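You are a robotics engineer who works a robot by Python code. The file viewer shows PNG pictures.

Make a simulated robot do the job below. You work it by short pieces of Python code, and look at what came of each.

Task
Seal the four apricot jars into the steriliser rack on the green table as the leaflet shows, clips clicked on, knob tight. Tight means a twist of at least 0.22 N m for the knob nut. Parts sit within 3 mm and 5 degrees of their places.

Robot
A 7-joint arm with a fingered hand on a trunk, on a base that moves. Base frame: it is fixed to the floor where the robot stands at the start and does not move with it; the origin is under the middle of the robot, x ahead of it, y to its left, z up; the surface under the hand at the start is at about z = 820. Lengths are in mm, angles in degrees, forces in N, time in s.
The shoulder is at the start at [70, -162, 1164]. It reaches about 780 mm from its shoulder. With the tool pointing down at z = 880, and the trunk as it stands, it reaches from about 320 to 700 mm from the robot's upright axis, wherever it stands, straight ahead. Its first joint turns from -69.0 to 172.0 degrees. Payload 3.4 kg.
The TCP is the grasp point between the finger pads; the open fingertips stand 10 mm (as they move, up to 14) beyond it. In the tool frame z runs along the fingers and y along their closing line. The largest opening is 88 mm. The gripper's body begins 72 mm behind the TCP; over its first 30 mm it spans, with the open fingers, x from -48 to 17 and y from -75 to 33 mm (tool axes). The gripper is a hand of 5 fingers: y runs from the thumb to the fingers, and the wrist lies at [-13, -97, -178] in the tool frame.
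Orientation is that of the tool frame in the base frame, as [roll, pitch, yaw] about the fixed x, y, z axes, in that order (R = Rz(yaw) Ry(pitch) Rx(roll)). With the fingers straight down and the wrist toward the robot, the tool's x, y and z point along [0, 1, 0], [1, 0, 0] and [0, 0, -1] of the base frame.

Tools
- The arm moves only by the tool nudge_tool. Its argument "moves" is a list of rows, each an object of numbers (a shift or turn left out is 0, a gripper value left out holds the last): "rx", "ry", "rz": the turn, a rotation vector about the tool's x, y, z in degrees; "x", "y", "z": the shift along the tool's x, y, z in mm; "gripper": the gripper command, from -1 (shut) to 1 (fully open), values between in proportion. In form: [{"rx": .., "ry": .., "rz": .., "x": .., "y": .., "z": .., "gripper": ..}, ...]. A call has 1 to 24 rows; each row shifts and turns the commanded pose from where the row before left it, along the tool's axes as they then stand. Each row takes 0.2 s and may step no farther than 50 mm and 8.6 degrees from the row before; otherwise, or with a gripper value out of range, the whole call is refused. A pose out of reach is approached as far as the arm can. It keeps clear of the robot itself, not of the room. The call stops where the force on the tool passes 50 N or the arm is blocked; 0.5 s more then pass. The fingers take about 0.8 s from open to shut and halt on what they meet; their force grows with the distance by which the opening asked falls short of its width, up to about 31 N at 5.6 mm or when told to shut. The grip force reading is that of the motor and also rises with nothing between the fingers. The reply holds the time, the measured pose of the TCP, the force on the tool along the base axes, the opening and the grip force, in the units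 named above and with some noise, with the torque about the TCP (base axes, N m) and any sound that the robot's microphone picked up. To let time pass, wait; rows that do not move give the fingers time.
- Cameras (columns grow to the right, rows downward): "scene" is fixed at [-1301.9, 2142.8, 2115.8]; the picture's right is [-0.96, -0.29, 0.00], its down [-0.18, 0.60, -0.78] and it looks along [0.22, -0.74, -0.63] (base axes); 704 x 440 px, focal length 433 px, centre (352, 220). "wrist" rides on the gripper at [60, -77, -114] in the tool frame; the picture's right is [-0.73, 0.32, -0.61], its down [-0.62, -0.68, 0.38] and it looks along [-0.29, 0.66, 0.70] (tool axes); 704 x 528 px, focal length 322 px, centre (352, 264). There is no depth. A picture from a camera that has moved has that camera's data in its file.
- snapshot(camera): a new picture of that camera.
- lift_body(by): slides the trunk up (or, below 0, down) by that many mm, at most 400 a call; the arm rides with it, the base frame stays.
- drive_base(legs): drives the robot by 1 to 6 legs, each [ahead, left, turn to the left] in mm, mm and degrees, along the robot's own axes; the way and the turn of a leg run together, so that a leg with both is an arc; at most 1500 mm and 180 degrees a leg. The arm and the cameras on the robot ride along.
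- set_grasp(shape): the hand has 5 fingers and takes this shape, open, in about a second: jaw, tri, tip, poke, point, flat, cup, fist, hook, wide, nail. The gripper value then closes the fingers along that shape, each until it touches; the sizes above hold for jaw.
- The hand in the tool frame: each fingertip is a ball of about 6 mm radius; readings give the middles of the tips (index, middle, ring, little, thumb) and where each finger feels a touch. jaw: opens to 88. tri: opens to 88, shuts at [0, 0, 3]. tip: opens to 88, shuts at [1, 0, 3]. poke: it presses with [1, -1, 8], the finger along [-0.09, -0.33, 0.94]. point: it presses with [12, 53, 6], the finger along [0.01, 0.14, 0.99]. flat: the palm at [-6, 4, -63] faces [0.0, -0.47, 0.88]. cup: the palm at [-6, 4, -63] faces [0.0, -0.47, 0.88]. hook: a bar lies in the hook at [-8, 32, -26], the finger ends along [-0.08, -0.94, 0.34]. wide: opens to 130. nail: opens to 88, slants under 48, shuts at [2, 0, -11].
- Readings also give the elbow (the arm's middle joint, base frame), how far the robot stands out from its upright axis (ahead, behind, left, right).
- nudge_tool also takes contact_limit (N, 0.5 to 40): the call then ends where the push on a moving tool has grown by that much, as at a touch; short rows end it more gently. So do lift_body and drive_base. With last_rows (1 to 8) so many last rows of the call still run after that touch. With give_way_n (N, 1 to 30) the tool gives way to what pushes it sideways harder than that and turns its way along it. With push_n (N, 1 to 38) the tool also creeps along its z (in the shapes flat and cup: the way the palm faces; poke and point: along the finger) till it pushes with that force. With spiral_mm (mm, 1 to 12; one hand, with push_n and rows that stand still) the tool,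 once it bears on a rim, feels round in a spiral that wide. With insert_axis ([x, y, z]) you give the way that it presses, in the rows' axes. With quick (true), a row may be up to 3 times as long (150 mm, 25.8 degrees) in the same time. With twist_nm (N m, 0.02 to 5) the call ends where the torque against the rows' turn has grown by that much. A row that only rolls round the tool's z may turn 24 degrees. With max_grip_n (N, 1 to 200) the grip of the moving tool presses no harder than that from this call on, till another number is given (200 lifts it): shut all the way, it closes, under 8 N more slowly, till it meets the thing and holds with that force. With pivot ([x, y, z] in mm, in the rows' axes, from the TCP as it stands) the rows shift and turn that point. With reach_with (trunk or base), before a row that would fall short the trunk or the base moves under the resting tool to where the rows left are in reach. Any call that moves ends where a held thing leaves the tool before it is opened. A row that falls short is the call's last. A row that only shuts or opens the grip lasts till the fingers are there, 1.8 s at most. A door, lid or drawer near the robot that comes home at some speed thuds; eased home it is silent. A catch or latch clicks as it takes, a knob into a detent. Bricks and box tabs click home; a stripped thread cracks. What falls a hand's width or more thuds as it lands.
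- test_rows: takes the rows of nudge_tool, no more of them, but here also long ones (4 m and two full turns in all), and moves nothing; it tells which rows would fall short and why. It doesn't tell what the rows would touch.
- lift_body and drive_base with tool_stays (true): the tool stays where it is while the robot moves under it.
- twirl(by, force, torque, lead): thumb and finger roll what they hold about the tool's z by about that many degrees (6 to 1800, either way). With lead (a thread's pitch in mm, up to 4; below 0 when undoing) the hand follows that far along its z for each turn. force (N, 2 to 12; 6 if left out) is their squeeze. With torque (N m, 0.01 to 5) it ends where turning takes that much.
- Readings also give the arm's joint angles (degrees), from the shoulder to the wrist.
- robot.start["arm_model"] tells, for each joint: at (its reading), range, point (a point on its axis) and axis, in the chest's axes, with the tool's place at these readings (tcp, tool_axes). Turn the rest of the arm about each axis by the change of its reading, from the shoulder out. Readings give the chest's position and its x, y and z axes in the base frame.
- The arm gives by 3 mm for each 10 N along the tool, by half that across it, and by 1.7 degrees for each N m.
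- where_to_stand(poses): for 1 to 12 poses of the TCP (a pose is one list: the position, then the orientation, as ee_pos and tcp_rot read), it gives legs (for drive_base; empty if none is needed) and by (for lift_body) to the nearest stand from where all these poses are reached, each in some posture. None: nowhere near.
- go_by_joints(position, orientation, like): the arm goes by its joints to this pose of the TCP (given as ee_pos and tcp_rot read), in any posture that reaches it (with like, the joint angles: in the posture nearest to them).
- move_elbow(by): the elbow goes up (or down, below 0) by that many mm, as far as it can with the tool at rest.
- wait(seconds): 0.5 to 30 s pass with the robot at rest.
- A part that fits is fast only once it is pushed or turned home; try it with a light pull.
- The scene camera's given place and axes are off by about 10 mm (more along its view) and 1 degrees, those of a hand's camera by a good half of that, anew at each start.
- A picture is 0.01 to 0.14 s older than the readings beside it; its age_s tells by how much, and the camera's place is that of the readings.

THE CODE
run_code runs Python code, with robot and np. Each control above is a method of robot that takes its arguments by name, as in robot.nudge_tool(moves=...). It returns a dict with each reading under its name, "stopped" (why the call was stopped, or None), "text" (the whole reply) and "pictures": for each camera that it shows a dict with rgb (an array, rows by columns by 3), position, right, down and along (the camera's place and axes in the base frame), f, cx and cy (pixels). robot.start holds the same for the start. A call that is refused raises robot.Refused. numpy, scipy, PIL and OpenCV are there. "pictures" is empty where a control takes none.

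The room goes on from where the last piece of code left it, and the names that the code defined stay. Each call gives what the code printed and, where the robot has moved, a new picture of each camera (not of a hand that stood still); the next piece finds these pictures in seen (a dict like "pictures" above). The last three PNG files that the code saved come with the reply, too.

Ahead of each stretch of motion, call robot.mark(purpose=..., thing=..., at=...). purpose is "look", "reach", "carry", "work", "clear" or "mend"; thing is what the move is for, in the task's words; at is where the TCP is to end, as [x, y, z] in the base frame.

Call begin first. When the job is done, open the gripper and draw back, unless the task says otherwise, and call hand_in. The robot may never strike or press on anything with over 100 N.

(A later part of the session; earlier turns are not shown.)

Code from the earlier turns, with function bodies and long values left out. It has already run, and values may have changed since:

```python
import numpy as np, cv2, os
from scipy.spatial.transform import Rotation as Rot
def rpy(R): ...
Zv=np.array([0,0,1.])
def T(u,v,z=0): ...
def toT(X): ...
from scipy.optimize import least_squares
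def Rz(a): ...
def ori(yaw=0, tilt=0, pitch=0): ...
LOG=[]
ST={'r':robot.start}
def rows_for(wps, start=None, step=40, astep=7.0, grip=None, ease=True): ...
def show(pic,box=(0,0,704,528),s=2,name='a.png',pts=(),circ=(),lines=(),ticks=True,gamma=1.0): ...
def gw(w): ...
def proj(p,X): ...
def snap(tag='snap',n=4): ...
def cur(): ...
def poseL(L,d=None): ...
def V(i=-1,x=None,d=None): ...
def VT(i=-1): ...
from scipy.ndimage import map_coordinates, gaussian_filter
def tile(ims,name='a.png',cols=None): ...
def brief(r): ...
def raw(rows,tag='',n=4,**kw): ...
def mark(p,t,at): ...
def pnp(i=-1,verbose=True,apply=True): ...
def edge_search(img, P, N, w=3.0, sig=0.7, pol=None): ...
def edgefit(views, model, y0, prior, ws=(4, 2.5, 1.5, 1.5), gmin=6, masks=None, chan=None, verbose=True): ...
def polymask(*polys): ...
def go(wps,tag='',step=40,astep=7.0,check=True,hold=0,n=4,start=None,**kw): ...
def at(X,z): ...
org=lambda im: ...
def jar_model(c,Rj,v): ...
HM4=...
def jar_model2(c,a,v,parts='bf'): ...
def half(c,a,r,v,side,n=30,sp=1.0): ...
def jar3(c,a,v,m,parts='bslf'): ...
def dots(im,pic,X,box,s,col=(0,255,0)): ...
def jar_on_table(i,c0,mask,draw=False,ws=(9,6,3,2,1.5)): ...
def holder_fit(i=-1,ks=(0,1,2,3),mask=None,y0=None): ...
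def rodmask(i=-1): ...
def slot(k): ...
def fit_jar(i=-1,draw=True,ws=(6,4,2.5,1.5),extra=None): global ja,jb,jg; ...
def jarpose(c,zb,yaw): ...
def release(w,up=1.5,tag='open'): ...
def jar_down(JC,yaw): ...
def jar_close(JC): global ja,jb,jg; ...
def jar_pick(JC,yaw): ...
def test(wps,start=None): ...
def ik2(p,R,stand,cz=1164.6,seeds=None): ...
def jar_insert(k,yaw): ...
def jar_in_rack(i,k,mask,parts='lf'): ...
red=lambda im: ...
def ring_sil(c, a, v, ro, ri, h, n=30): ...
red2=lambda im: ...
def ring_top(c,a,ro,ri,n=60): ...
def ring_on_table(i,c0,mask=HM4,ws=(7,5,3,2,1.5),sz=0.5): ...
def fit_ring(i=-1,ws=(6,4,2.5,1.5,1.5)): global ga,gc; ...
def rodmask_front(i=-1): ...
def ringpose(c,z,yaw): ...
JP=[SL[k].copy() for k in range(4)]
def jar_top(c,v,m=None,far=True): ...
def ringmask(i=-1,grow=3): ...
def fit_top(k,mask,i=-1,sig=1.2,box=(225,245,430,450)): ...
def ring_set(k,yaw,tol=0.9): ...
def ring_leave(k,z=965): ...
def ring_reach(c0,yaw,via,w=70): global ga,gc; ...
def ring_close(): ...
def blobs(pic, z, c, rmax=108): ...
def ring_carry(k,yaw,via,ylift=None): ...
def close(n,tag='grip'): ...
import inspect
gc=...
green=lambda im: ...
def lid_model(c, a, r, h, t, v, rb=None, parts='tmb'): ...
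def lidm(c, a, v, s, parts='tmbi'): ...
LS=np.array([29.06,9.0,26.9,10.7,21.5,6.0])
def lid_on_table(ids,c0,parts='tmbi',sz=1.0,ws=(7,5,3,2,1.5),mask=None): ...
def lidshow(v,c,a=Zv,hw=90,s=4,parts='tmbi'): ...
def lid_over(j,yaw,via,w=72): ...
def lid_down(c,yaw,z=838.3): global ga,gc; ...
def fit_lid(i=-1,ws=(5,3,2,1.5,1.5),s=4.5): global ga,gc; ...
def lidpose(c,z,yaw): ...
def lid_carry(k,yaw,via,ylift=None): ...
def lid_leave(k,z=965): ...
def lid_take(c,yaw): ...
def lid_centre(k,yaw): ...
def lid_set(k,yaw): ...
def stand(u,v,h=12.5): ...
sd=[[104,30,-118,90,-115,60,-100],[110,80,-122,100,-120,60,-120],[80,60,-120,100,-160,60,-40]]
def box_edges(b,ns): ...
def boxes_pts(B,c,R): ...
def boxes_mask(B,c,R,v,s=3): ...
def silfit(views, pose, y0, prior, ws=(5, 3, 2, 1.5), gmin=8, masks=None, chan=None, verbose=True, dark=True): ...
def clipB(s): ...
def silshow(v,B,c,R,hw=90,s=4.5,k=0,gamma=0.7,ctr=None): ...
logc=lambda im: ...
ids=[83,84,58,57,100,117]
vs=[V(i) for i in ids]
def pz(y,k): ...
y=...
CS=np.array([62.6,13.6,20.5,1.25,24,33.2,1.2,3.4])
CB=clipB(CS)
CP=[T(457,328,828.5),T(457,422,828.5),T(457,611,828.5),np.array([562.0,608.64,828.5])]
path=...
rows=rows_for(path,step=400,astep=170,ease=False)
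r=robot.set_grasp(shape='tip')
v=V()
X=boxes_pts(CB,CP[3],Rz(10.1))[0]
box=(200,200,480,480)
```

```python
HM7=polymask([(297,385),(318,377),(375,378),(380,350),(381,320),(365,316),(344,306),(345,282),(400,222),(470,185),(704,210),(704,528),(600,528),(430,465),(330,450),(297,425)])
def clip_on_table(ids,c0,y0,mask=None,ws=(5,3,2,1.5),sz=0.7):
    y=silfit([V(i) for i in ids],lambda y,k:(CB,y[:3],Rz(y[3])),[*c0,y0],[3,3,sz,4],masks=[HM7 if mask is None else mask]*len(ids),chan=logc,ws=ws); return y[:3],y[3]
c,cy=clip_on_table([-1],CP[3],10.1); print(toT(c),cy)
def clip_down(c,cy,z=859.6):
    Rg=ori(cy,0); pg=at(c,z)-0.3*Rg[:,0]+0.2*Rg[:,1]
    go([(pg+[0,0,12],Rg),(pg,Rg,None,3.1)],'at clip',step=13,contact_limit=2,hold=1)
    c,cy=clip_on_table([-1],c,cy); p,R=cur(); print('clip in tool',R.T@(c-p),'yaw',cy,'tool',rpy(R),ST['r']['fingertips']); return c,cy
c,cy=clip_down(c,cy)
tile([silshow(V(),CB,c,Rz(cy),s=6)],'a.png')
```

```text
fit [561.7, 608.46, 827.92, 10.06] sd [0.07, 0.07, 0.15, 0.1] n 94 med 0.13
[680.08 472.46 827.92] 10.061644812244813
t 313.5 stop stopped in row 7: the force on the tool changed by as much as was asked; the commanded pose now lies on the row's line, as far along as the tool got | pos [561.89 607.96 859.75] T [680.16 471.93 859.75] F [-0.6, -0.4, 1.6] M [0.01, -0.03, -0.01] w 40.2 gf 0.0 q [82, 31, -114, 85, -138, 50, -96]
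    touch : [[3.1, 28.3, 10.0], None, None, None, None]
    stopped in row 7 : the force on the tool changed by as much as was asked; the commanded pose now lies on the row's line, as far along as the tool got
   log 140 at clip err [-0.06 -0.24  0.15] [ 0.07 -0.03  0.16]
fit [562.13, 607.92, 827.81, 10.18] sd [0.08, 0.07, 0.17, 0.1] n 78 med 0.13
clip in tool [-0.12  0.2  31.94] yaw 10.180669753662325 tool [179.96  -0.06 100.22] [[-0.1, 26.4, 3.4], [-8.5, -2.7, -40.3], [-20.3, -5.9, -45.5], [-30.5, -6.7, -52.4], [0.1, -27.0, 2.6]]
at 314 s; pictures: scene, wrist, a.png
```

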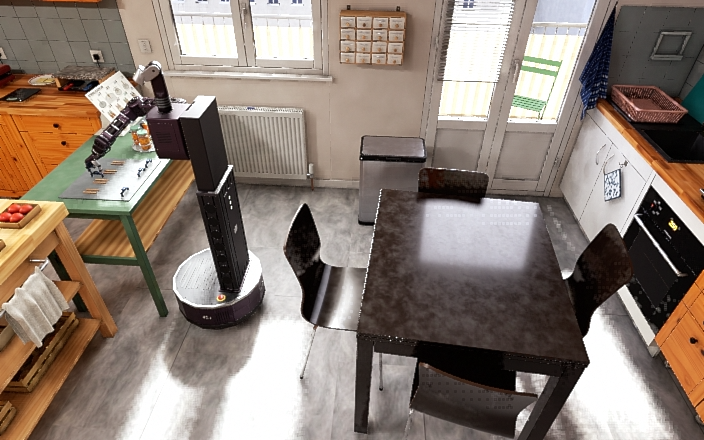

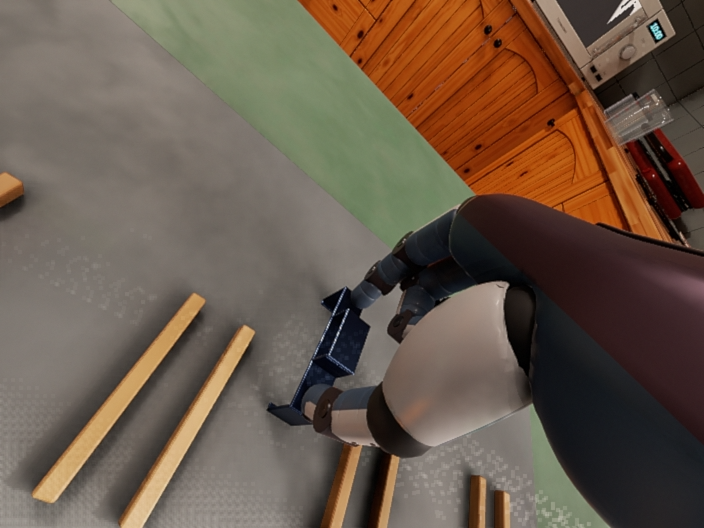

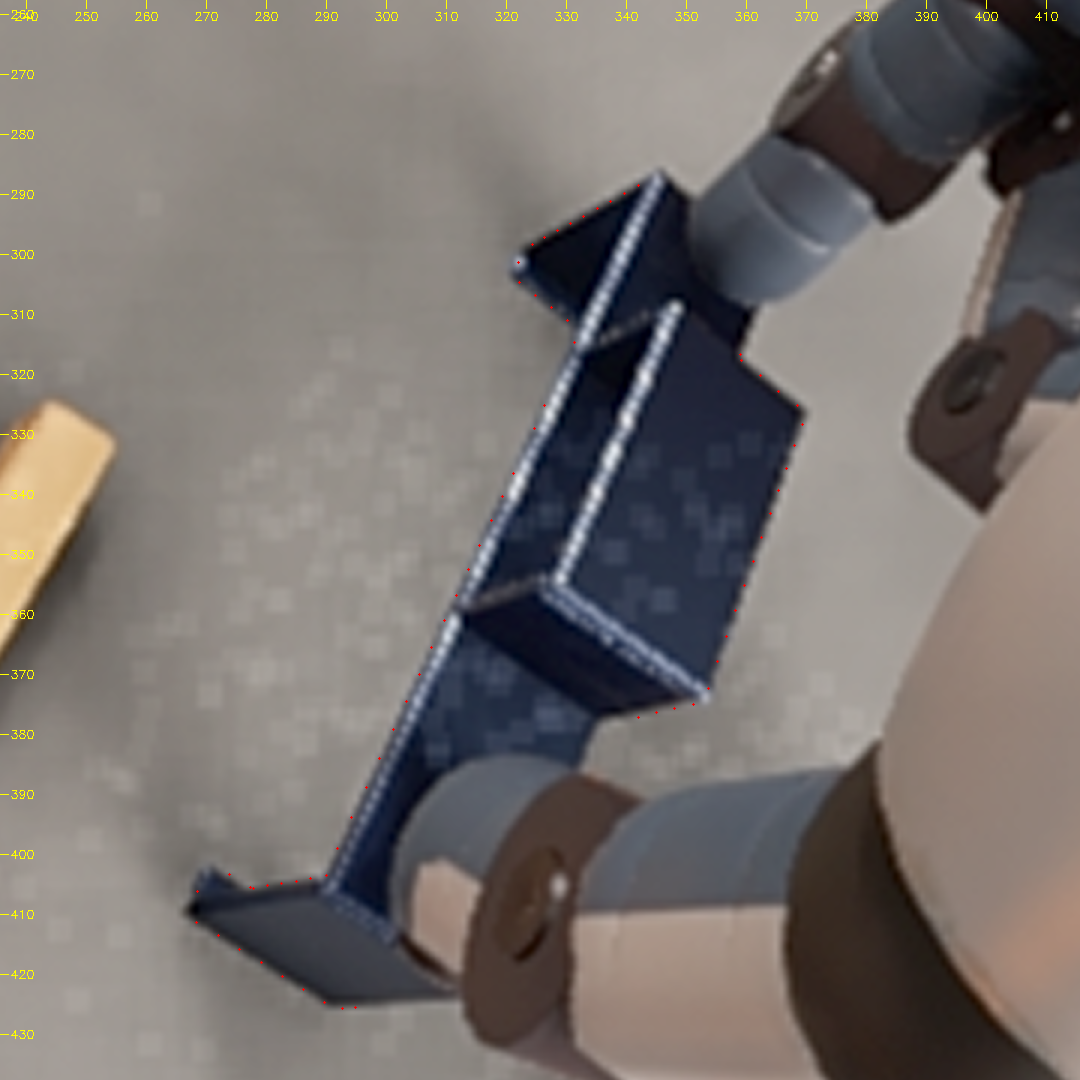

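```python
HM8=polymask([(305,378),(325,368),(377,368),(380,350),(381,325),(360,322),(340,312),(341,288),(400,222),(470,185),(704,210),(704,528),(600,528),(430,465),(330,450),(303,412)])
def fit_clip(i=-1,ws=(5,3,2,1.5,1.5),s=5,pr=(2,2,1,4,3,3),extra=None):
    global gc,gR
    R0=gR.copy(); v=VT(i); m=HM8|rodmask_front(i)
    if extra is not None: m=m|extra
    f=lambda y,k:(CB,y[:3]-(R0@Rot.from_rotvec(y[3:6],degrees=True).as_matrix())[:,2]*27,R0@Rot.from_rotvec(y[3:6],degrees=True).as_matrix())
    y=silfit([v],f,[*(gc+27*R0[:,2]),0,0,0],pr,masks=[m],chan=logc,ws=ws)
    _,gc,gR=f(y,0); p,R=poseL(LOG[i]); W=R@gR
    print('clip tool',gc,'| world',p+R@gc,'yaw %.1f'%np.degrees(np.arctan2(W[1,0],W[0,0])),'up',W[:,2]*57.3)
    return silshow(v,CB,gc,gR,s=s)
p,R=cur(); gc=R.T@(c-p); gR=R.T@Rz(cy)
r=close(14,'grip clip'); im=fit_clip()
m=V()['rgb'].copy(); m[HM8>0]=(m[HM8>0]*0.6).astype(np.uint8)
tile([im,m],'a.png')
```

```text
t 314.4 stop None | pos [562.57 608.21 859.57] T [680.88 472.03 859.57] F [-0.1, -0.4, 1.7] M [0.02, 0.0, -0.01] w 20.1 gf 0.0 q [82, 31, -114, 85, -138, 50, -96]
    mean force : [0.17, 0.04, 1.17]
    touch : [[2.3, 19.2, 10.7], None, None, None, [-0.6, -13.4, 2.8]]
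   log 141 grip clip
   tips [[-0.4, 16.1, 4.4], [-8.5, -2.7, -40.3], [-20.3, -5.9, -45.5], [-30.5, -6.7, -52.4], [-0.2, -18.7, 2.8]]
t 315.8 stop None | pos [561.8  608.27 859.05] T [680.14 472.26 859.05] F [-0.4, -0.5, 1.4] M [-0.01, -0.02, -0.01] w 21.5 gf 14.3 q [82, 31, -114, 85, -138, 50, -96]
    mean force : [0.68, 0.04, 2.19]
    touch : [[10.3, 8.5, 3.4], None, None, None, [0.4, -12.5, 1.9]]
   log 142 grip clip more
   tips [[12.6, 11.3, 3.4], [-7.4, -2.9, -46.5], [-20.9, -6.0, -53.0], [-30.2, -7.3, -58.7], [-1.6, -16.7, 1.7]]
fit [0.25, -0.41, 4.55, 3.35, 1.16, -1.13] sd [0.28, 0.15, 0.56, 0.49, 0.51, 0.33] n 34 med 0.31
clip tool [ 1.81 -0.96 31.5 ] | world [560.49 609.88 827.56] yaw 9.0 up [ 1.83 -3.05 57.19]
at 316 s; pictures: scene, wrist, a.png
```

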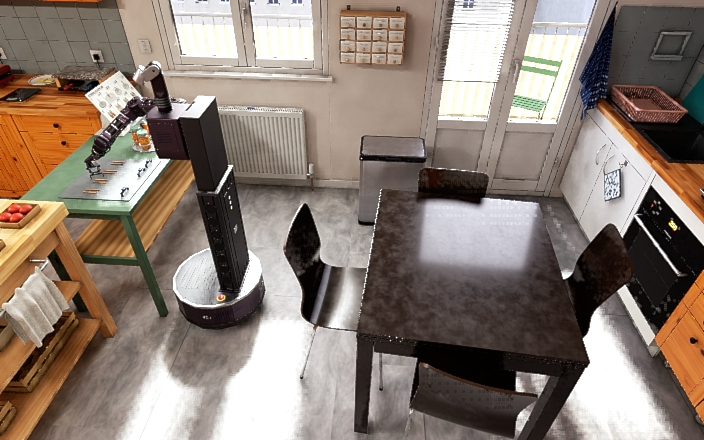

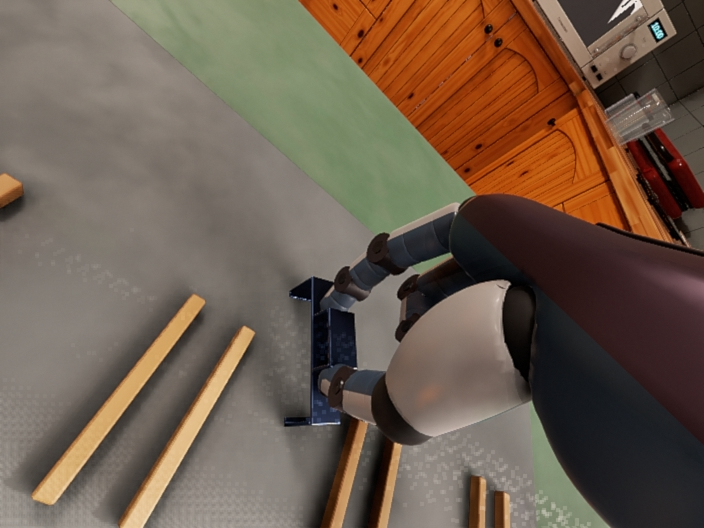

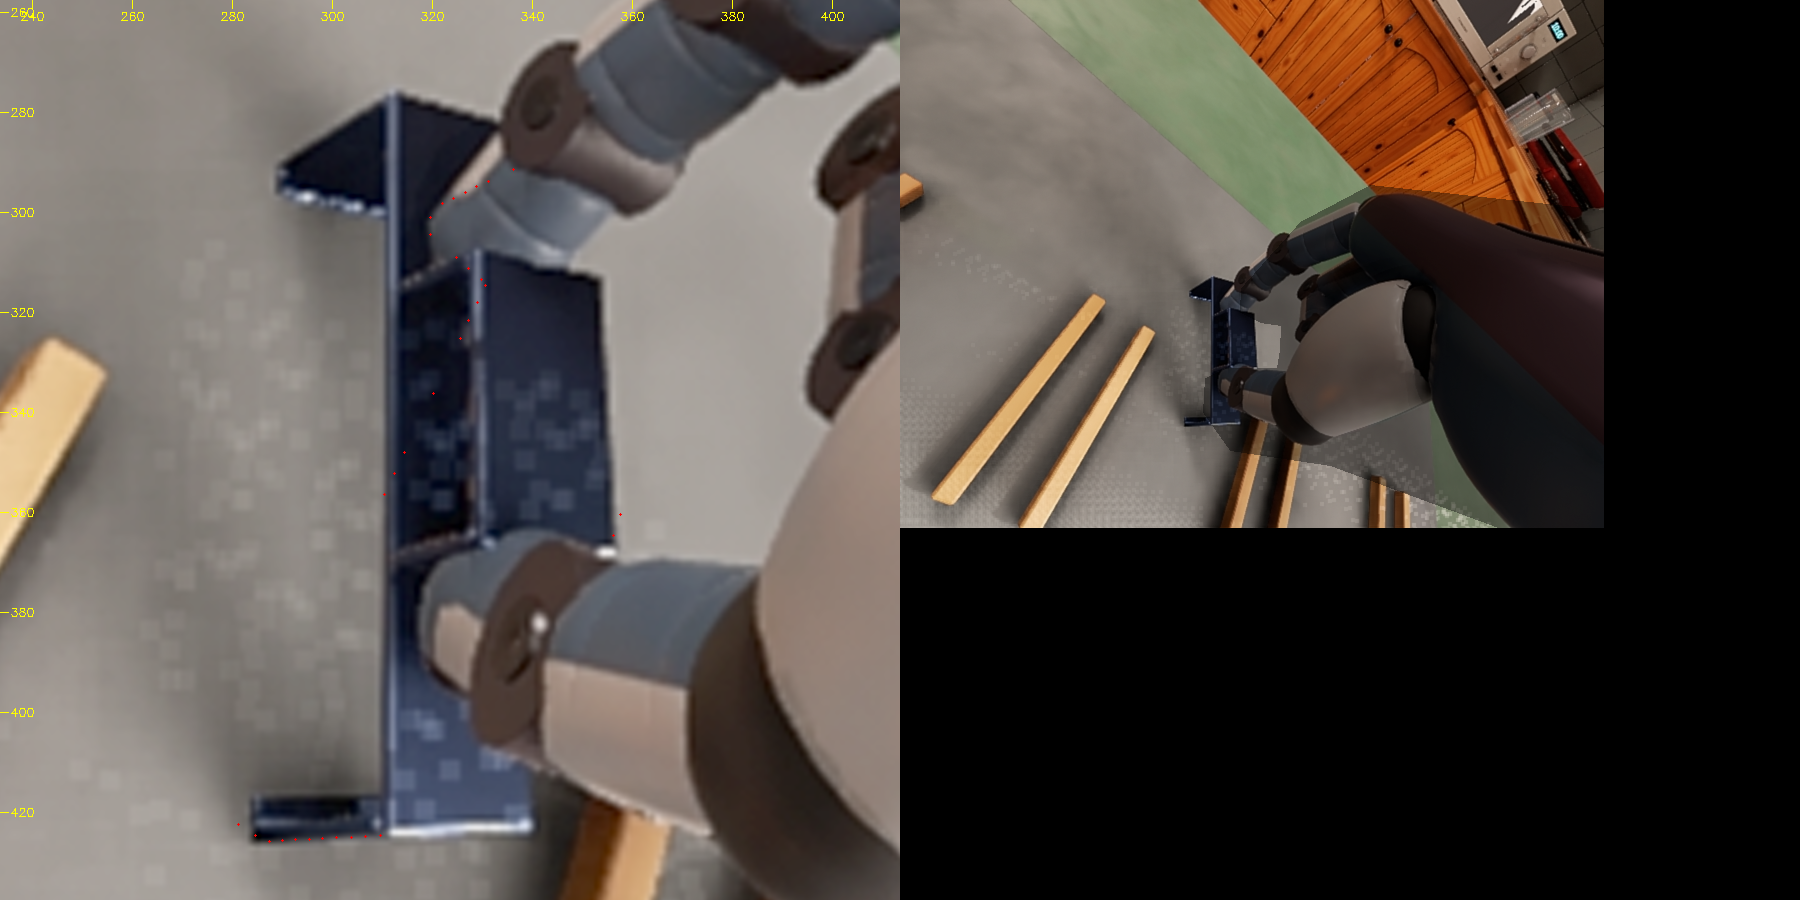

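```python
for i in (9,10,11,14,16,22,23,24,25,26,27,32,33,34,37):
    r=LOG[i]['r']; print(i,LOG[i]['tag'],r['shape'],r['gripper_width'],r['grasp_force'],[r['fingertips'][j] for j in (0,1,4)],r.get('touch'),r['force'])
p,R=cur()
HM9=polymask([(312,368),(335,358),(385,366),(392,340),(392,315),(350,314),(316,312),(316,292),(335,262),(400,222),(470,185),(704,210),(704,528),(600,528),(430,465),(345,425),(312,400)])
c1,cy1=clip_on_table([-1],p+R@np.array([5.3,-2,31.5]),35,mask=HM9,ws=(8,5,3,2,1.5)); print(toT(c1),cy1,R.T@(c1-p))
tile([silshow(V(),CB,c1,Rz(cy1),s=6)],'a.png')
```

```text
9 at sleeve tri 47.0 0.1 [[7.4, 30.0, 3.1], [-7.3, 29.6, 3.0], [-1.1, -31.3, 1.6]] None [0.5, -0.3, 0.0]
10 grip tri 13.3 10.4 [[7.5, 8.8, 2.8], [-7.5, 12.3, 2.8], [-0.3, -15.1, 2.2]] [[6.0, 5.7, 2.1], [-6.2, 8.9, 4.3], None, None, [-0.9, -11.5, 1.7]] [-0.8, -0.1, 0.2]
11 to rod tri 11.6 10.1 [[7.4, 10.4, 3.7], [-6.9, 10.5, 2.4], [1.4, -15.1, 2.0]] [[4.9, 6.7, 3.8], [-5.7, 8.5, 3.9], None, None, [0.1, -11.8, 1.5]] [0.8, -0.1, -0.4]
14 thread tri 11.7 9.9 [[7.1, 8.3, 3.2], [-7.4, 10.9, 2.7], [0.4, -14.7, 2.1]] [[4.8, 5.9, 2.6], [-7.5, 6.9, 3.5], None, None, [-0.7, -11.0, 1.7]] [-0.7, 1.9, 0.2]
16 seat tri 13.0 9.6 [[8.0, 8.1, 3.0], [-7.4, 10.9, 2.7], [0.4, -14.7, 2.1]] [[5.9, 5.5, 2.2], [-7.5, 6.9, 2.8], None, None, [-1.7, -11.1, 1.7]] [1.7, 0.6, 1.6]
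22 at hub tip 44.8 0.1 [[-0.1, 28.4, 2.4], [-8.4, -2.4, -38.3], [-0.2, -29.1, 3.0]] [None, None, None, None, [-4.9, -32.3, 10.2]] [0.0, 0.2, 0.4]
23 grip hub tip 18.7 12.3 [[-0.1, 14.3, 3.8], [-7.2, -3.2, -45.0], [0.7, -16.7, 1.5]] [[0.4, 11.8, 2.8], None, None, None, [-0.3, -13.1, 1.9]] [0.5, 0.0, -0.5]
24 holder over rod tip 18.7 11.9 [[-0.1, 14.3, 3.8], [-6.2, -2.0, -49.8], [0.7, -16.7, 1.5]] [[0.2, 10.3, 2.6], None, None, None, [-0.1, -12.6, 2.2]] [-1.0, -1.1, -2.7]
25 on stud tip 18.7 11.8 [[-0.1, 14.3, 3.8], [-6.2, -2.0, -49.8], [0.7, -17.4, 2.0]] [[0.3, 10.5, 3.2], None, None, None, [1.6, -13.2, 1.5]] [0.5, -0.3, -1.9]
26 on square tip 18.6 12.1 [[-0.1, 14.3, 3.8], [-6.2, -2.0, -49.8], [0.7, -17.4, 2.0]] [[0.1, 10.4, 2.9], None, None, None, [1.3, -12.9, 2.0]] [-1.2, 0.6, -2.3]
27 seat holder tip 18.7 11.8 [[-0.1, 14.3, 3.8], [-6.2, -2.0, -49.8], [1.2, -15.8, 1.0]] [[0.4, 11.5, 2.9], None, None, None, [0.2, -13.3, 2.1]] [0.4, 0.1, -0.5]
32 at long tri 45.8 0.1 [[7.3, 29.3, 2.6], [-6.8, 29.1, 2.8], [0.3, -30.2, 1.6]] None [-0.1, -0.3, 0.3]
33 grip long tri 13.8 8.5 [[6.4, 10.8, 3.1], [-6.9, 11.2, 2.3], [0.2, -14.2, 3.4]] [[5.2, 8.1, 3.1], [-4.4, 7.9, 2.9], None, None, [-0.4, -10.3, 2.4]] [0.0, -0.6, -0.2]
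34 long by rod tri 13.1 11.6 [[6.4, 10.8, 3.1], [-7.1, 10.2, 2.9], [0.0, -14.1, 1.9]] [[4.7, 7.8, 2.6], [-5.3, 7.6, 3.4], None, None, [0.0, -9.7, 2.3]] [-0.5, -0.4, -1.3]
37 seat long tri 12.9 11.1 [[6.4, 10.8, 3.1], [-7.1, 10.2, 2.9], [0.0, -14.1, 1.9]] [[5.3, 7.6, 3.4], [-4.7, 7.9, 5.3], None, None, [0.0, -9.6, 1.9]] [0.4, -0.9, 2.2]
fit [559.88, 611.84, 827.06, 38.85] sd [0.07, 0.07, 0.13, 0.18] n 130 med 0.31
[679.03 476.15 827.06] 38.85193974877993 [ 3.84 -1.21 32.  ]
at 316 s; pictures: a.png
```

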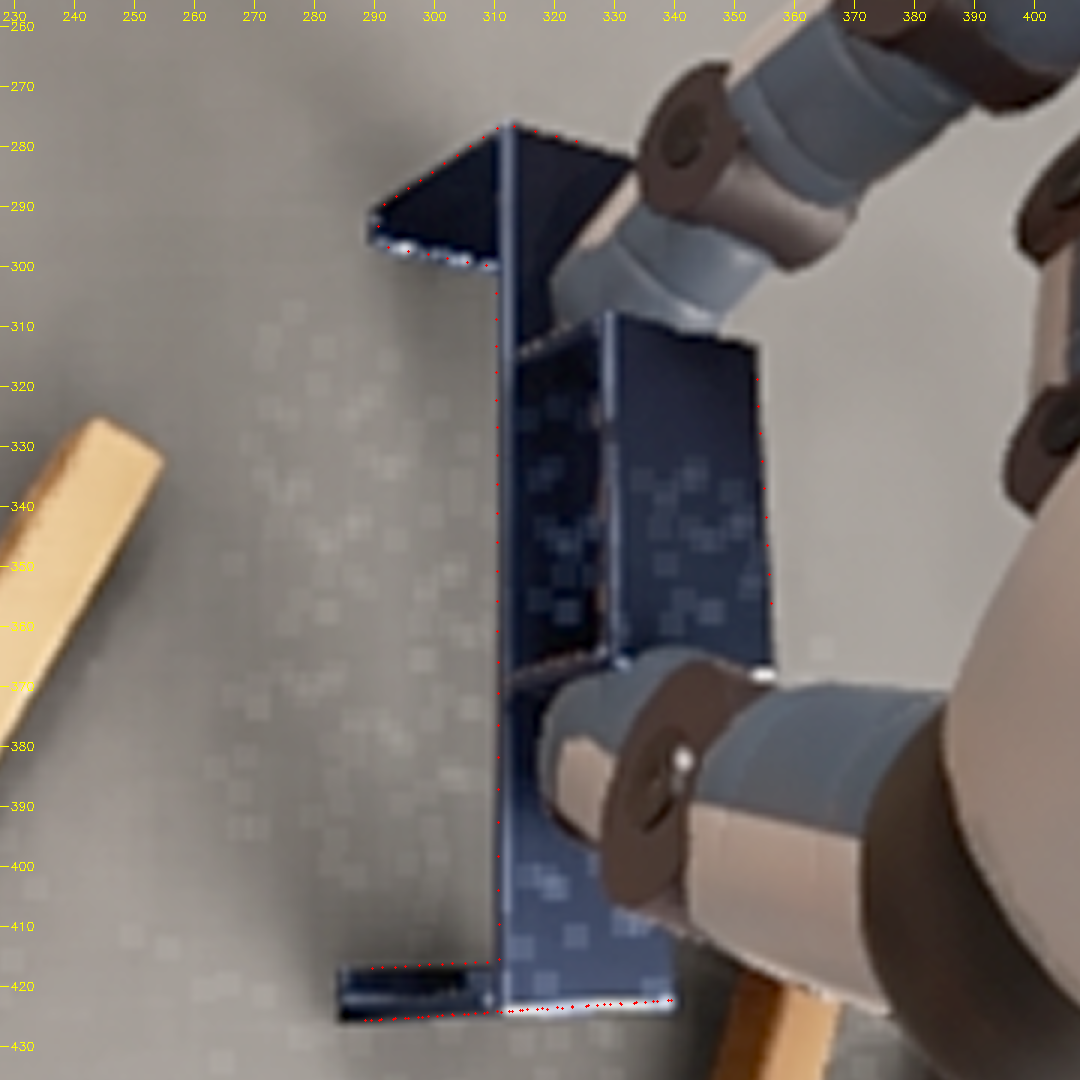

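```python
mark('mend','clip',cur()[0]+[0,0,4])
r=raw([{'gripper':-1.0,'z':-1.5},{'z':-1.5},{'z':-1.0},{'x':0.0},{'x':0.0},{'x':0.0}],'ease',max_grip_n=5); ST['tgt']=None; print(r['fingertips'])
show(V(),(230,240,430,450),5,'a.png',gamma=0.7)
```

```text
t 317.3 stop None | pos [562.38 608.68 863.36] T [680.79 472.53 863.36] F [-0.9, -0.3, -0.5] M [0.01, -0.03, -0.01] w 17.3 gf 5.5 q [83, 31, -114, 85, -137, 50, -96]
    mean force : [0.1, 0.06, -0.53]
    touch : [[-0.2, 10.8, 4.5], None, None, None, [1.7, -12.6, 1.9]]
   log 143 ease
[[-0.4, 14.0, 3.7], [-6.6, -2.0, -48.7], [-21.1, -4.4, -53.9], [-30.7, -5.3, -59.0], [2.0, -18.4, 1.1]]
at 317 s; pictures: scene, wrist, a.png
```

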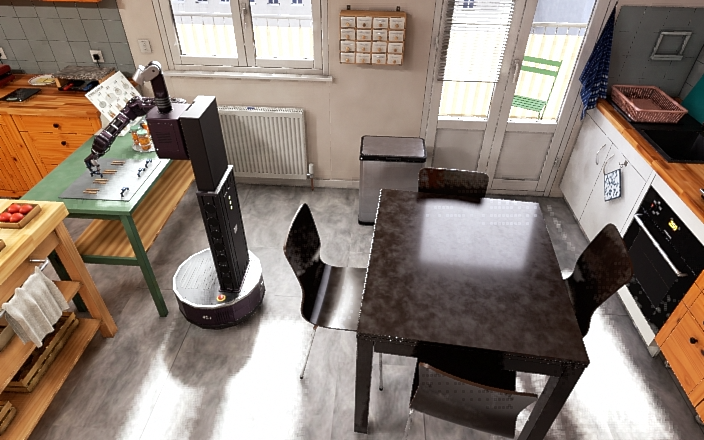

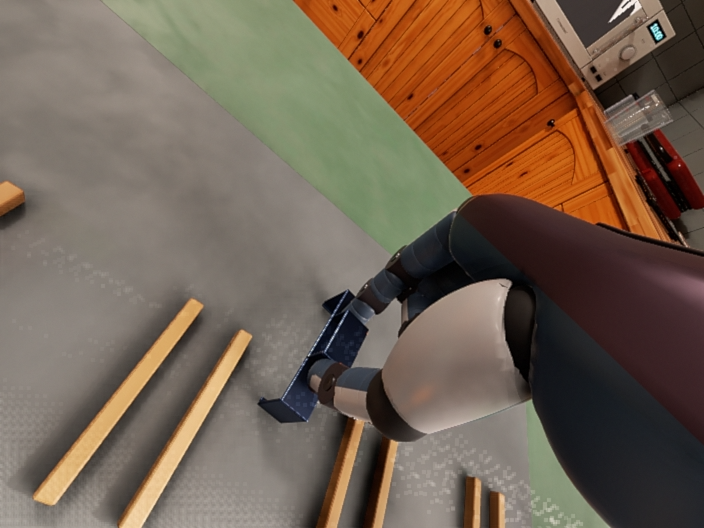

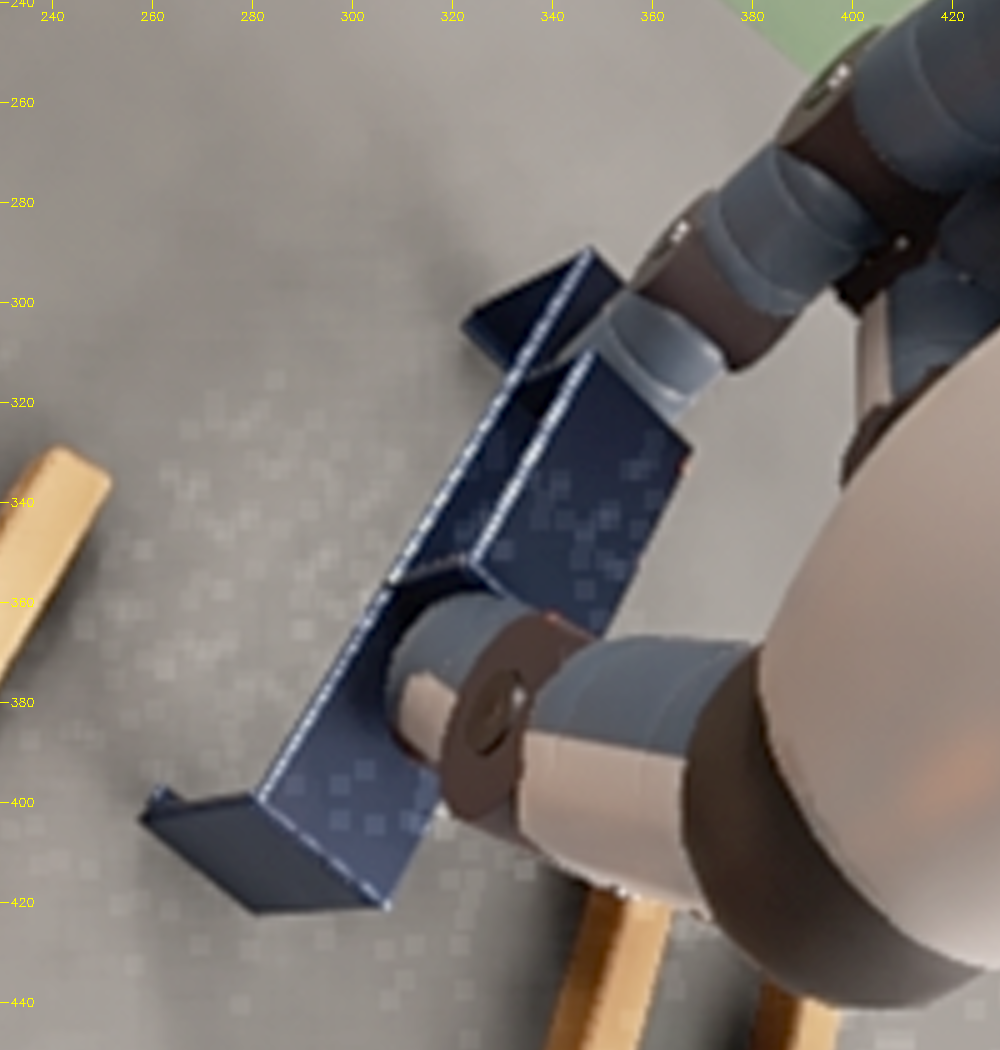

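```python
HM8=polymask([(303,370),(312,355),(330,353),(352,362),(379,363),(388,340),(392,318),(372,326),(345,312),(347,296),(400,222),(470,185),(704,210),(704,528),(600,528),(430,465),(325,420),(303,392)])
gc=np.array([1.0,-1,32.]); gR=ori(0,0).T@Rz(-5)
im=fit_clip(ws=(6,4,3,2,1.5)); tile([im],'a.png')
```

```text
fit [-0.51, -0.28, 5.53, 5.13, 0.97, -1.14] sd [0.09, 0.09, 0.19, 0.29, 0.21, 0.12] n 76 med 0.17
clip tool [ 1.94 -0.5  32.42] | world [561.5  610.54 830.95] yaw 4.1 up [ 1.45 -5.1  57.05]
at 317 s; pictures: a.png
```

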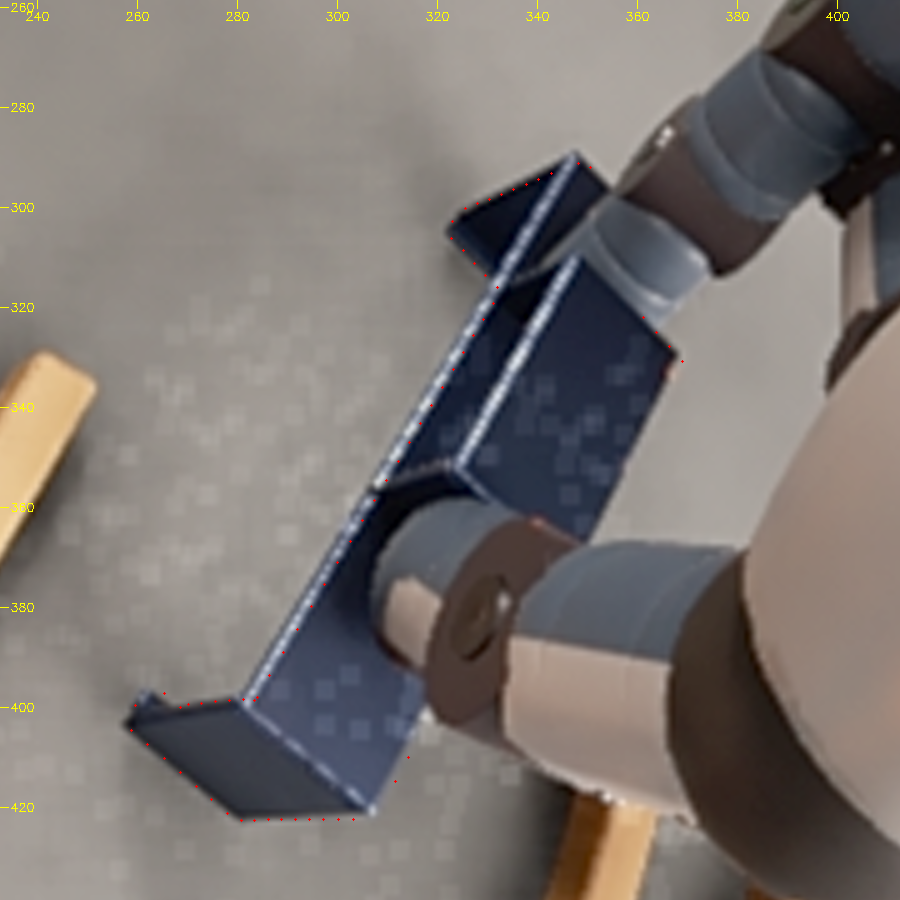

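```python
v=V(); im=v['rgb'].astype(np.float32)
c1=np.log(im[...,0]+12)-np.log(im[...,2]+12)
c2=(im[...,0]-im[...,2])
def g2(a,lo,hi): return dict(v,rgb=np.repeat(np.clip((a-lo)/(hi-lo)*255,0,255).astype(np.uint8)[...,None],3,2))
box=(245,275,385,435)
tile([show(v,box,4.5,None),show(g2(c1,-0.6,0.3),box,4.5,None),show(g2(c2,-40,30),box,4.5,None)],'a.png')
```

```text
at 317 s; pictures: a.png
```

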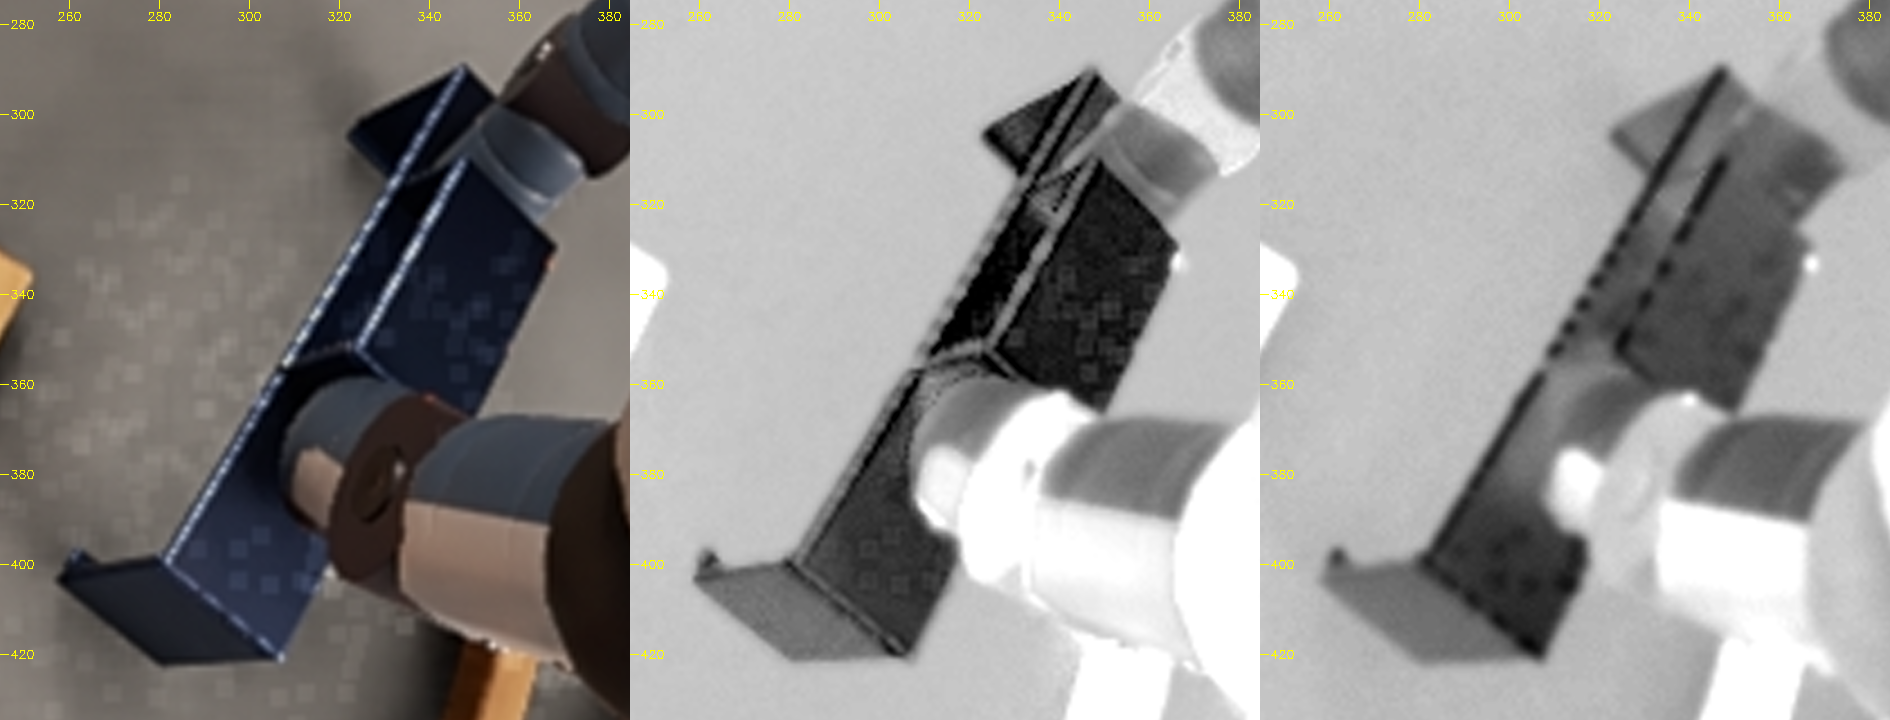

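```python
src=inspect.getsource(silfit).replace("off,g=edge_search(imgs[k],P,N,w);","N=np.where((b1==1)[:,None],N,-N); off,g=edge_search(imgs[k],P,N,w,pol=[1.0] if imgs[k].shape[2]==1 else None);")
exec(src); SILSRC=src
yb=lambda im:(0.5*im[...,0]+0.55*im[...,1]-im[...,2])[...,None]
def clip_on_table(ids,c0,y0,mask=None,ws=(5,3,2,1.5),sz=0.7):
    y=silfit([V(i) for i in ids],lambda y,k:(CB,y[:3],Rz(y[3])),[*c0,y0],[3,3,sz,4],masks=[HM7 if mask is None else mask]*len(ids),chan=yb,gmin=3,ws=ws); return y[:3],y[3]
def fit_clip(i=-1,ws=(5,3,2,1.5,1.5),s=5,pr=(2,2,1,4,3,3),extra=None):
    global gc,gR
    R0=gR.copy(); v=VT(i); m=HM8|rodmask_front(i)
    if extra is not None: m=m|extra
    f=lambda y,k:(CB,y[:3]-(R0@Rot.from_rotvec(y[3:6],degrees=True).as_matrix())[:,2]*27,R0@Rot.from_rotvec(y[3:6],degrees=True).as_matrix())
    y=silfit([v],f,[*(gc+27*R0[:,2]),0,0,0],pr,masks=[m],chan=yb,gmin=3,ws=ws)
    _,gc,gR=f(y,0); p,R=poseL(LOG[i]); W=R@gR
    print('clip tool',gc,'| world',p+R@gc,'yaw %.1f'%np.degrees(np.arctan2(W[1,0],W[0,0])),'up',W[:,2]*57.3)
    return silshow(v,CB,gc,gR,s=s)
# shape again with this channel
ids=[83,84,58,57,100,139,140]; vs=[V(i) for i in ids]
y=silfit(vs,pz,[*T(680.3,472.9,828.6),10.1,*CS,*np.zeros(21)],[2,2,0.7,3,2,1,2,0.3,2,2,0.3,1]+[0.5]*21,masks=[HM4]*5+[HM7]*2,chan=yb,gmin=3,ws=(3,2,1.5))
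CS=y[4:12].copy(); CB=clipB(CS); print(CS)
print(clip_on_table([140],CP[3],10.1))
im=fit_clip(ws=(4,3,2,1.5)); tile([im],'a.png')
```

```text
fit [561.84, 608.56, 828.5, 10.42, 61.95, 13.74, 21.07, 0.95, 23.36, 33.68, 0.18, 3.35, -0.15, 0.26, 0.49, -0.06, 0.17, -0.41, -0.02, 0.13, 0.51, -0.03, -0.32, 0.32, 1.08, -0.4, -0.56, -0.61, 0.32, -0.1, -0.22, -0.19, -0.31] sd [0.23, 0.23, 0.47, 0.03, 0.18, 0.04, 0.12, 0.05, 0.09, 0.15, 0.08, 0.04, 0.19, 0.19, 0.2, 0.19, 0.19, 0.21, 0.2, 0.2, 0.22, 0.2, 0.21, 0.31, 0.21, 0.3, 0.24, 0.21, 0.2, 0.23, 0.22, 0.2, 0.24] n 1040 med 0.2
[61.95 13.74 21.07  0.95 23.36 33.68  0.18  3.35]
fit [561.56, 608.47, 828.39, 10.52] sd [0.08, 0.07, 0.15, 0.1] n 106 med 0.18
(array([561.56, 608.47, 828.39]), np.float64(10.51871368441658))
fit [1.63, -0.79, 4.99, -4.81, -0.88, 0.4] sd [0.09, 0.08, 0.17, 0.23, 0.2, 0.1] n 101 med 0.18
clip tool [ 1.79 -0.84 31.99] | world [561.2  610.33 831.38] yaw 4.5 up [ 0.22 -0.38 57.3 ]
at 317 s; pictures: a.png
```

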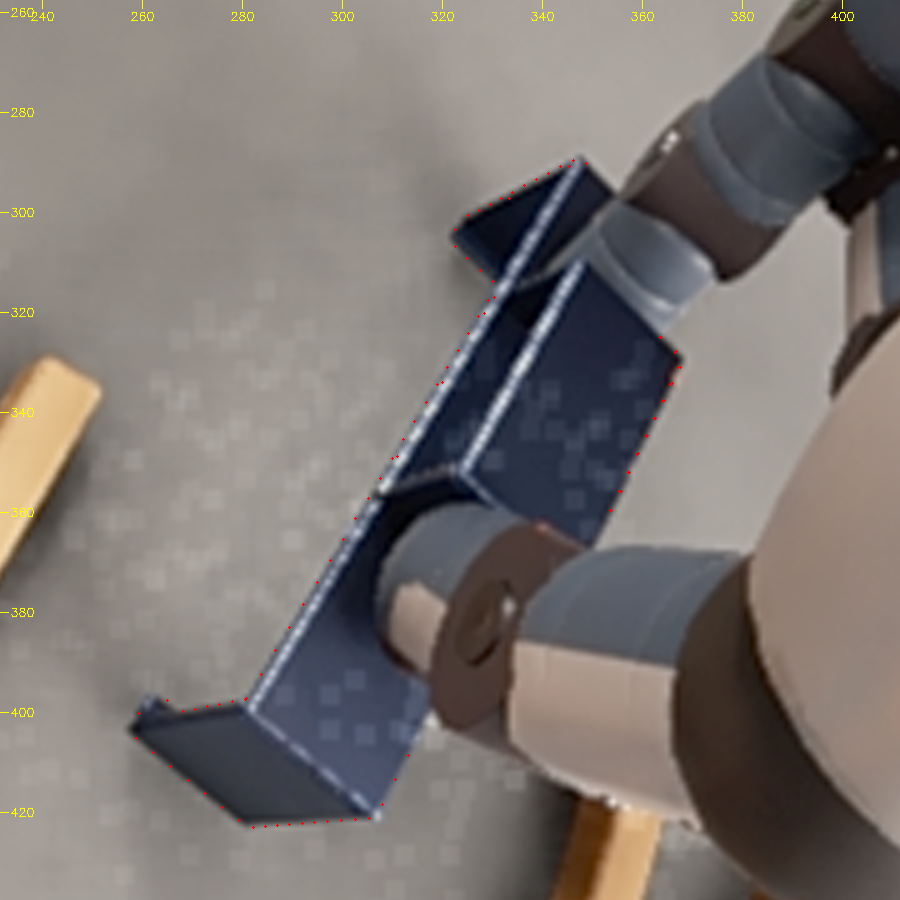

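```python
CS[6]=1.0; CB=clipB(CS)
def clippose(c,z,yaw):
    R=Rz(yaw)@gR.T; return at(c,z)-R@gc,R
p,R=cur(); mark('carry','clip',clippose(JP[3],917,-70.95)[0])
go([(p+[0,0,16],R,None,8),(p+[0,-10,70],R),(T(640,290,1000),ori(-22,0)),(T(605,140,1024),ori(-50,0)),clippose(JP[3]+T(4,6),990,-70.95),(*clippose(JP[3],965,-70.95),None,26),(*clippose(JP[3],943,-70.95),None,12)],'clip over jar',step=46)
pnp(); im=fit_clip(); p,R=cur(); print('offset',p+R@gc-at(JP[3],917)); tile([im],'a.png')
```

```text
t 321.9 stop None | pos [551.58 135.98 974.72] T [567.94  13.38 974.72] F [-0.9, -0.2, 0.3] M [0.02, 0.01, -0.02] w 17.9 gf 4.8 q [99, 71, -116, 73, -121, 70, -90]
    touch : [[0.1, 10.2, 4.1], None, None, None, [-0.3, -14.2, 1.7]]
   log 144 clip over jar err [-0.51 -1.01 -0.28] [ 0.   -0.19 -0.21]
pnp n 5 d [-0.95 -0.23 -0.25  0.    0.   -0.04] med 0.08 max 0.09
fit [-0.83, 1.04, 7.19, 0.66, 0.66, 4.64] sd [0.12, 0.11, 0.23, 0.3, 0.24, 0.14] n 66 med 0.15
clip tool [-0.35  0.7  34.19] | world [550.56 134.84 940.28] yaw -66.6 up [-0.56 -0.86 57.29]
offset [-2.66 -3.54 23.28]
at 322 s; pictures: scene, wrist, a.png
```

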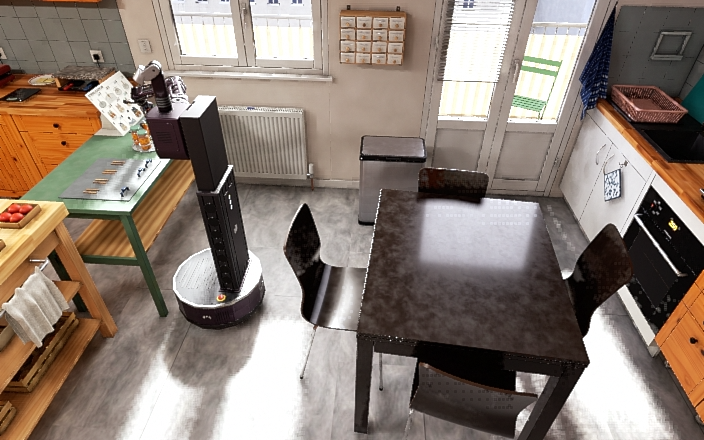

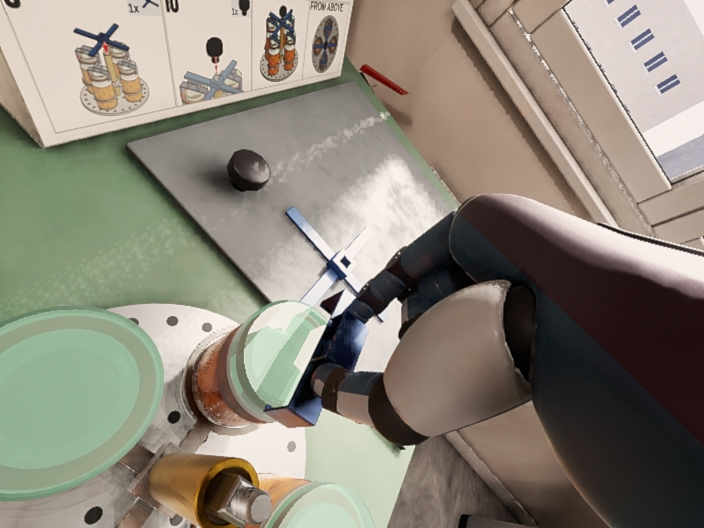

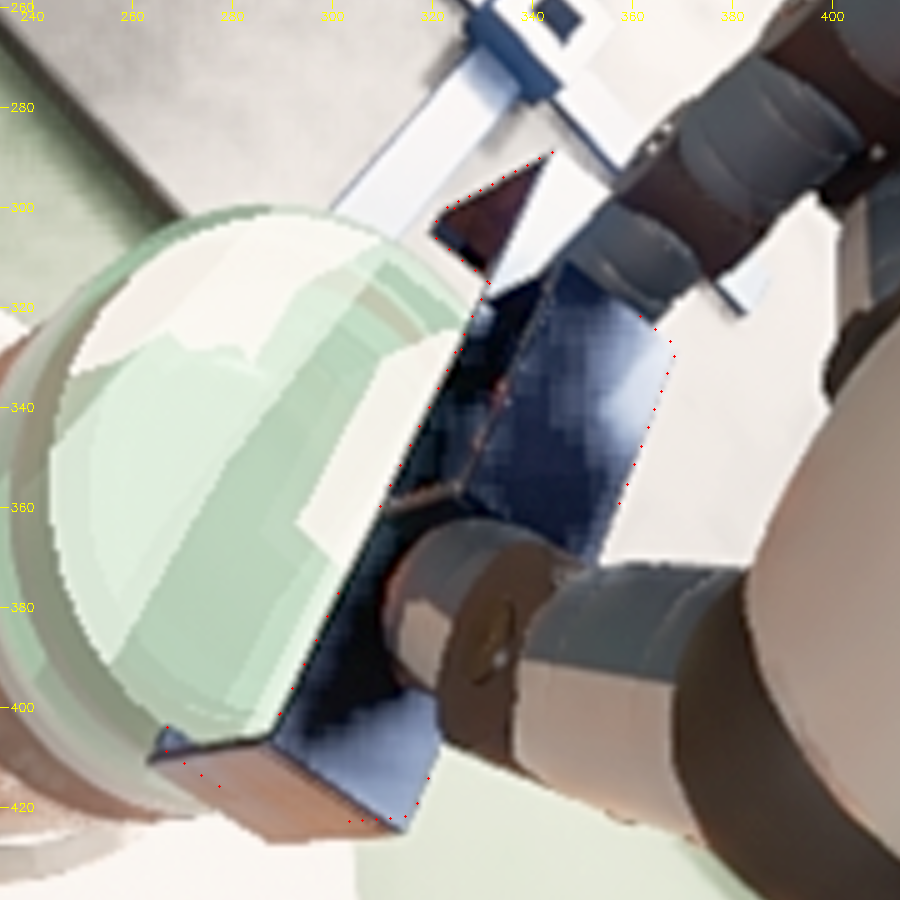

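```python
def edge_outer(img,P,N,w=3.0,gmin=8):
    ts=np.arange(-w-0.5,w+0.51,0.25); Tn=np.stack([-N[:,1],N[:,0]],1); prof=0
    for o in (-1.2,-0.6,0,0.6,1.2):
        Q=P[:,None,:]+ts[None,:,None]*N[:,None,:]+o*Tn[:,None,:]
        prof=prof+np.stack([map_coordinates(img[...,c],[Q[...,1],Q[...,0]],order=1,mode='nearest') for c in range(img.shape[2])],-1)/5
    g=np.linalg.norm(prof[:,4:]-prof[:,:-4],axis=-1); tt=ts[2:-2]
    pk=np.zeros_like(g,bool); pk[:,1:-1]=(g[:,1:-1]>=g[:,:-2])&(g[:,1:-1]>=g[:,2:])&(g[:,1:-1]>np.maximum(gmin,0.22*g.max(1,keepdims=True)))
    ok=pk.any(1); k=np.clip(len(tt)-1-pk[:,::-1].argmax(1),1,len(tt)-2); ii=np.arange(len(P))
    a,b,c=g[ii,k-1],g[ii,k],g[ii,k+1]; dk=np.clip(0.5*(a-c)/np.minimum(a-2*b+c,-1e-6),-1,1)
    return tt[k]+0.25*dk,b*ok
exec(SILSRC.replace("off,g=edge_search(imgs[k],P,N,w,pol=[1.0] if imgs[k].shape[2]==1 else None);","off,g=edge_search(imgs[k],P,N,w,pol=[1.0]) if imgs[k].shape[2]==1 else edge_outer(imgs[k],P,N,w,gmin);"))
def fit_clip(i=-1,ws=(4,3,2,2,1.5),s=5,pr=(2,2,1,4,3,3),extra=None,chan=None):
    global gc,gR
    R0=gR.copy(); v=VT(i); m=HM8|rodmask_front(i)
    if extra is not None: m=m|extra
    f=lambda y,k:(CB,y[:3]-(R0@Rot.from_rotvec(y[3:6],degrees=True).as_matrix())[:,2]*27,R0@Rot.from_rotvec(y[3:6],degrees=True).as_matrix())
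    y=silfit([v],f,[*(gc+27*R0[:,2]),0,0,0],pr,masks=[m],chan=chan,gmin=7 if chan is None else 3,ws=ws)
    _,gc,gR=f(y,0); p,R=poseL(LOG[i]); W=R@gR
    print('clip tool',gc,'| world',p+R@gc,'yaw %.1f'%np.degrees(np.arctan2(W[1,0],W[0,0])),'up',W[:,2]*57.3)
    return silshow(v,CB,gc,gR,s=s)
gc=np.array([1.79,-0.84,32.]); gR=ori(0,0).T@Rz(-5.7); im0=fit_clip(143)
gc=np.array([-0.3,-0.8,32.]); gR=ori(0,0).T@Rz(-1); im=fit_clip()
def clipmask(i=-1,d=7): return cv2.dilate(boxes_mask(CB,gc,gR,VT(i),1),np.ones((d,d),np.uint8))
def fit_lid_jar(k,i=-1,c0=None,mask=None,parts='tm'):
    c0=at(JP[k],926.3) if c0 is None else c0
    y=edgefit([V(i)],lambda y,v:lidm(y,Zv,v,LS,parts),c0,[1.5,1.5,0.3],chan=green,gmin=2.5,ws=(4,3,2,1.5),masks=[(HM8|clipmask(i)|rodmask_front(i)) if mask is None else mask]); print('lid',y,y-at(JP[k],926.3)); return y
lc=fit_lid_jar(3)
tile([im0,im],'a.png'); tile([lidshow(V(),lc,s=5,parts='tm')],'b.png')
```

```text
fit [1.84, -1.02, 4.62, 0.31, -0.05, -0.26] sd [0.09, 0.07, 0.17, 0.23, 0.18, 0.09] n 87 med 0.12
clip tool [ 1.99 -0.98 31.62] | world [561.02 610.5  831.75] yaw 4.2 up [ 0.04 -0.39 57.3 ]
fit [0.75, -1.39, 4.12, 0.4, 0.65, -0.22] sd [0.11, 0.08, 0.2, 0.27, 0.2, 0.1] n 86 med 0.19
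clip tool [ 0.94 -1.69 31.12] | world [550.75 137.56 943.34] yaw -66.7 up [-0.04 -0.54 57.3 ]
fit [553.91, 137.86, 926.26] sd [0.06, 0.13, 0.26] n 37 med 0.22
lid [553.91 137.86 926.26] [ 0.69 -0.51 -0.04]
at 322 s; pictures: a.png, b.png
```

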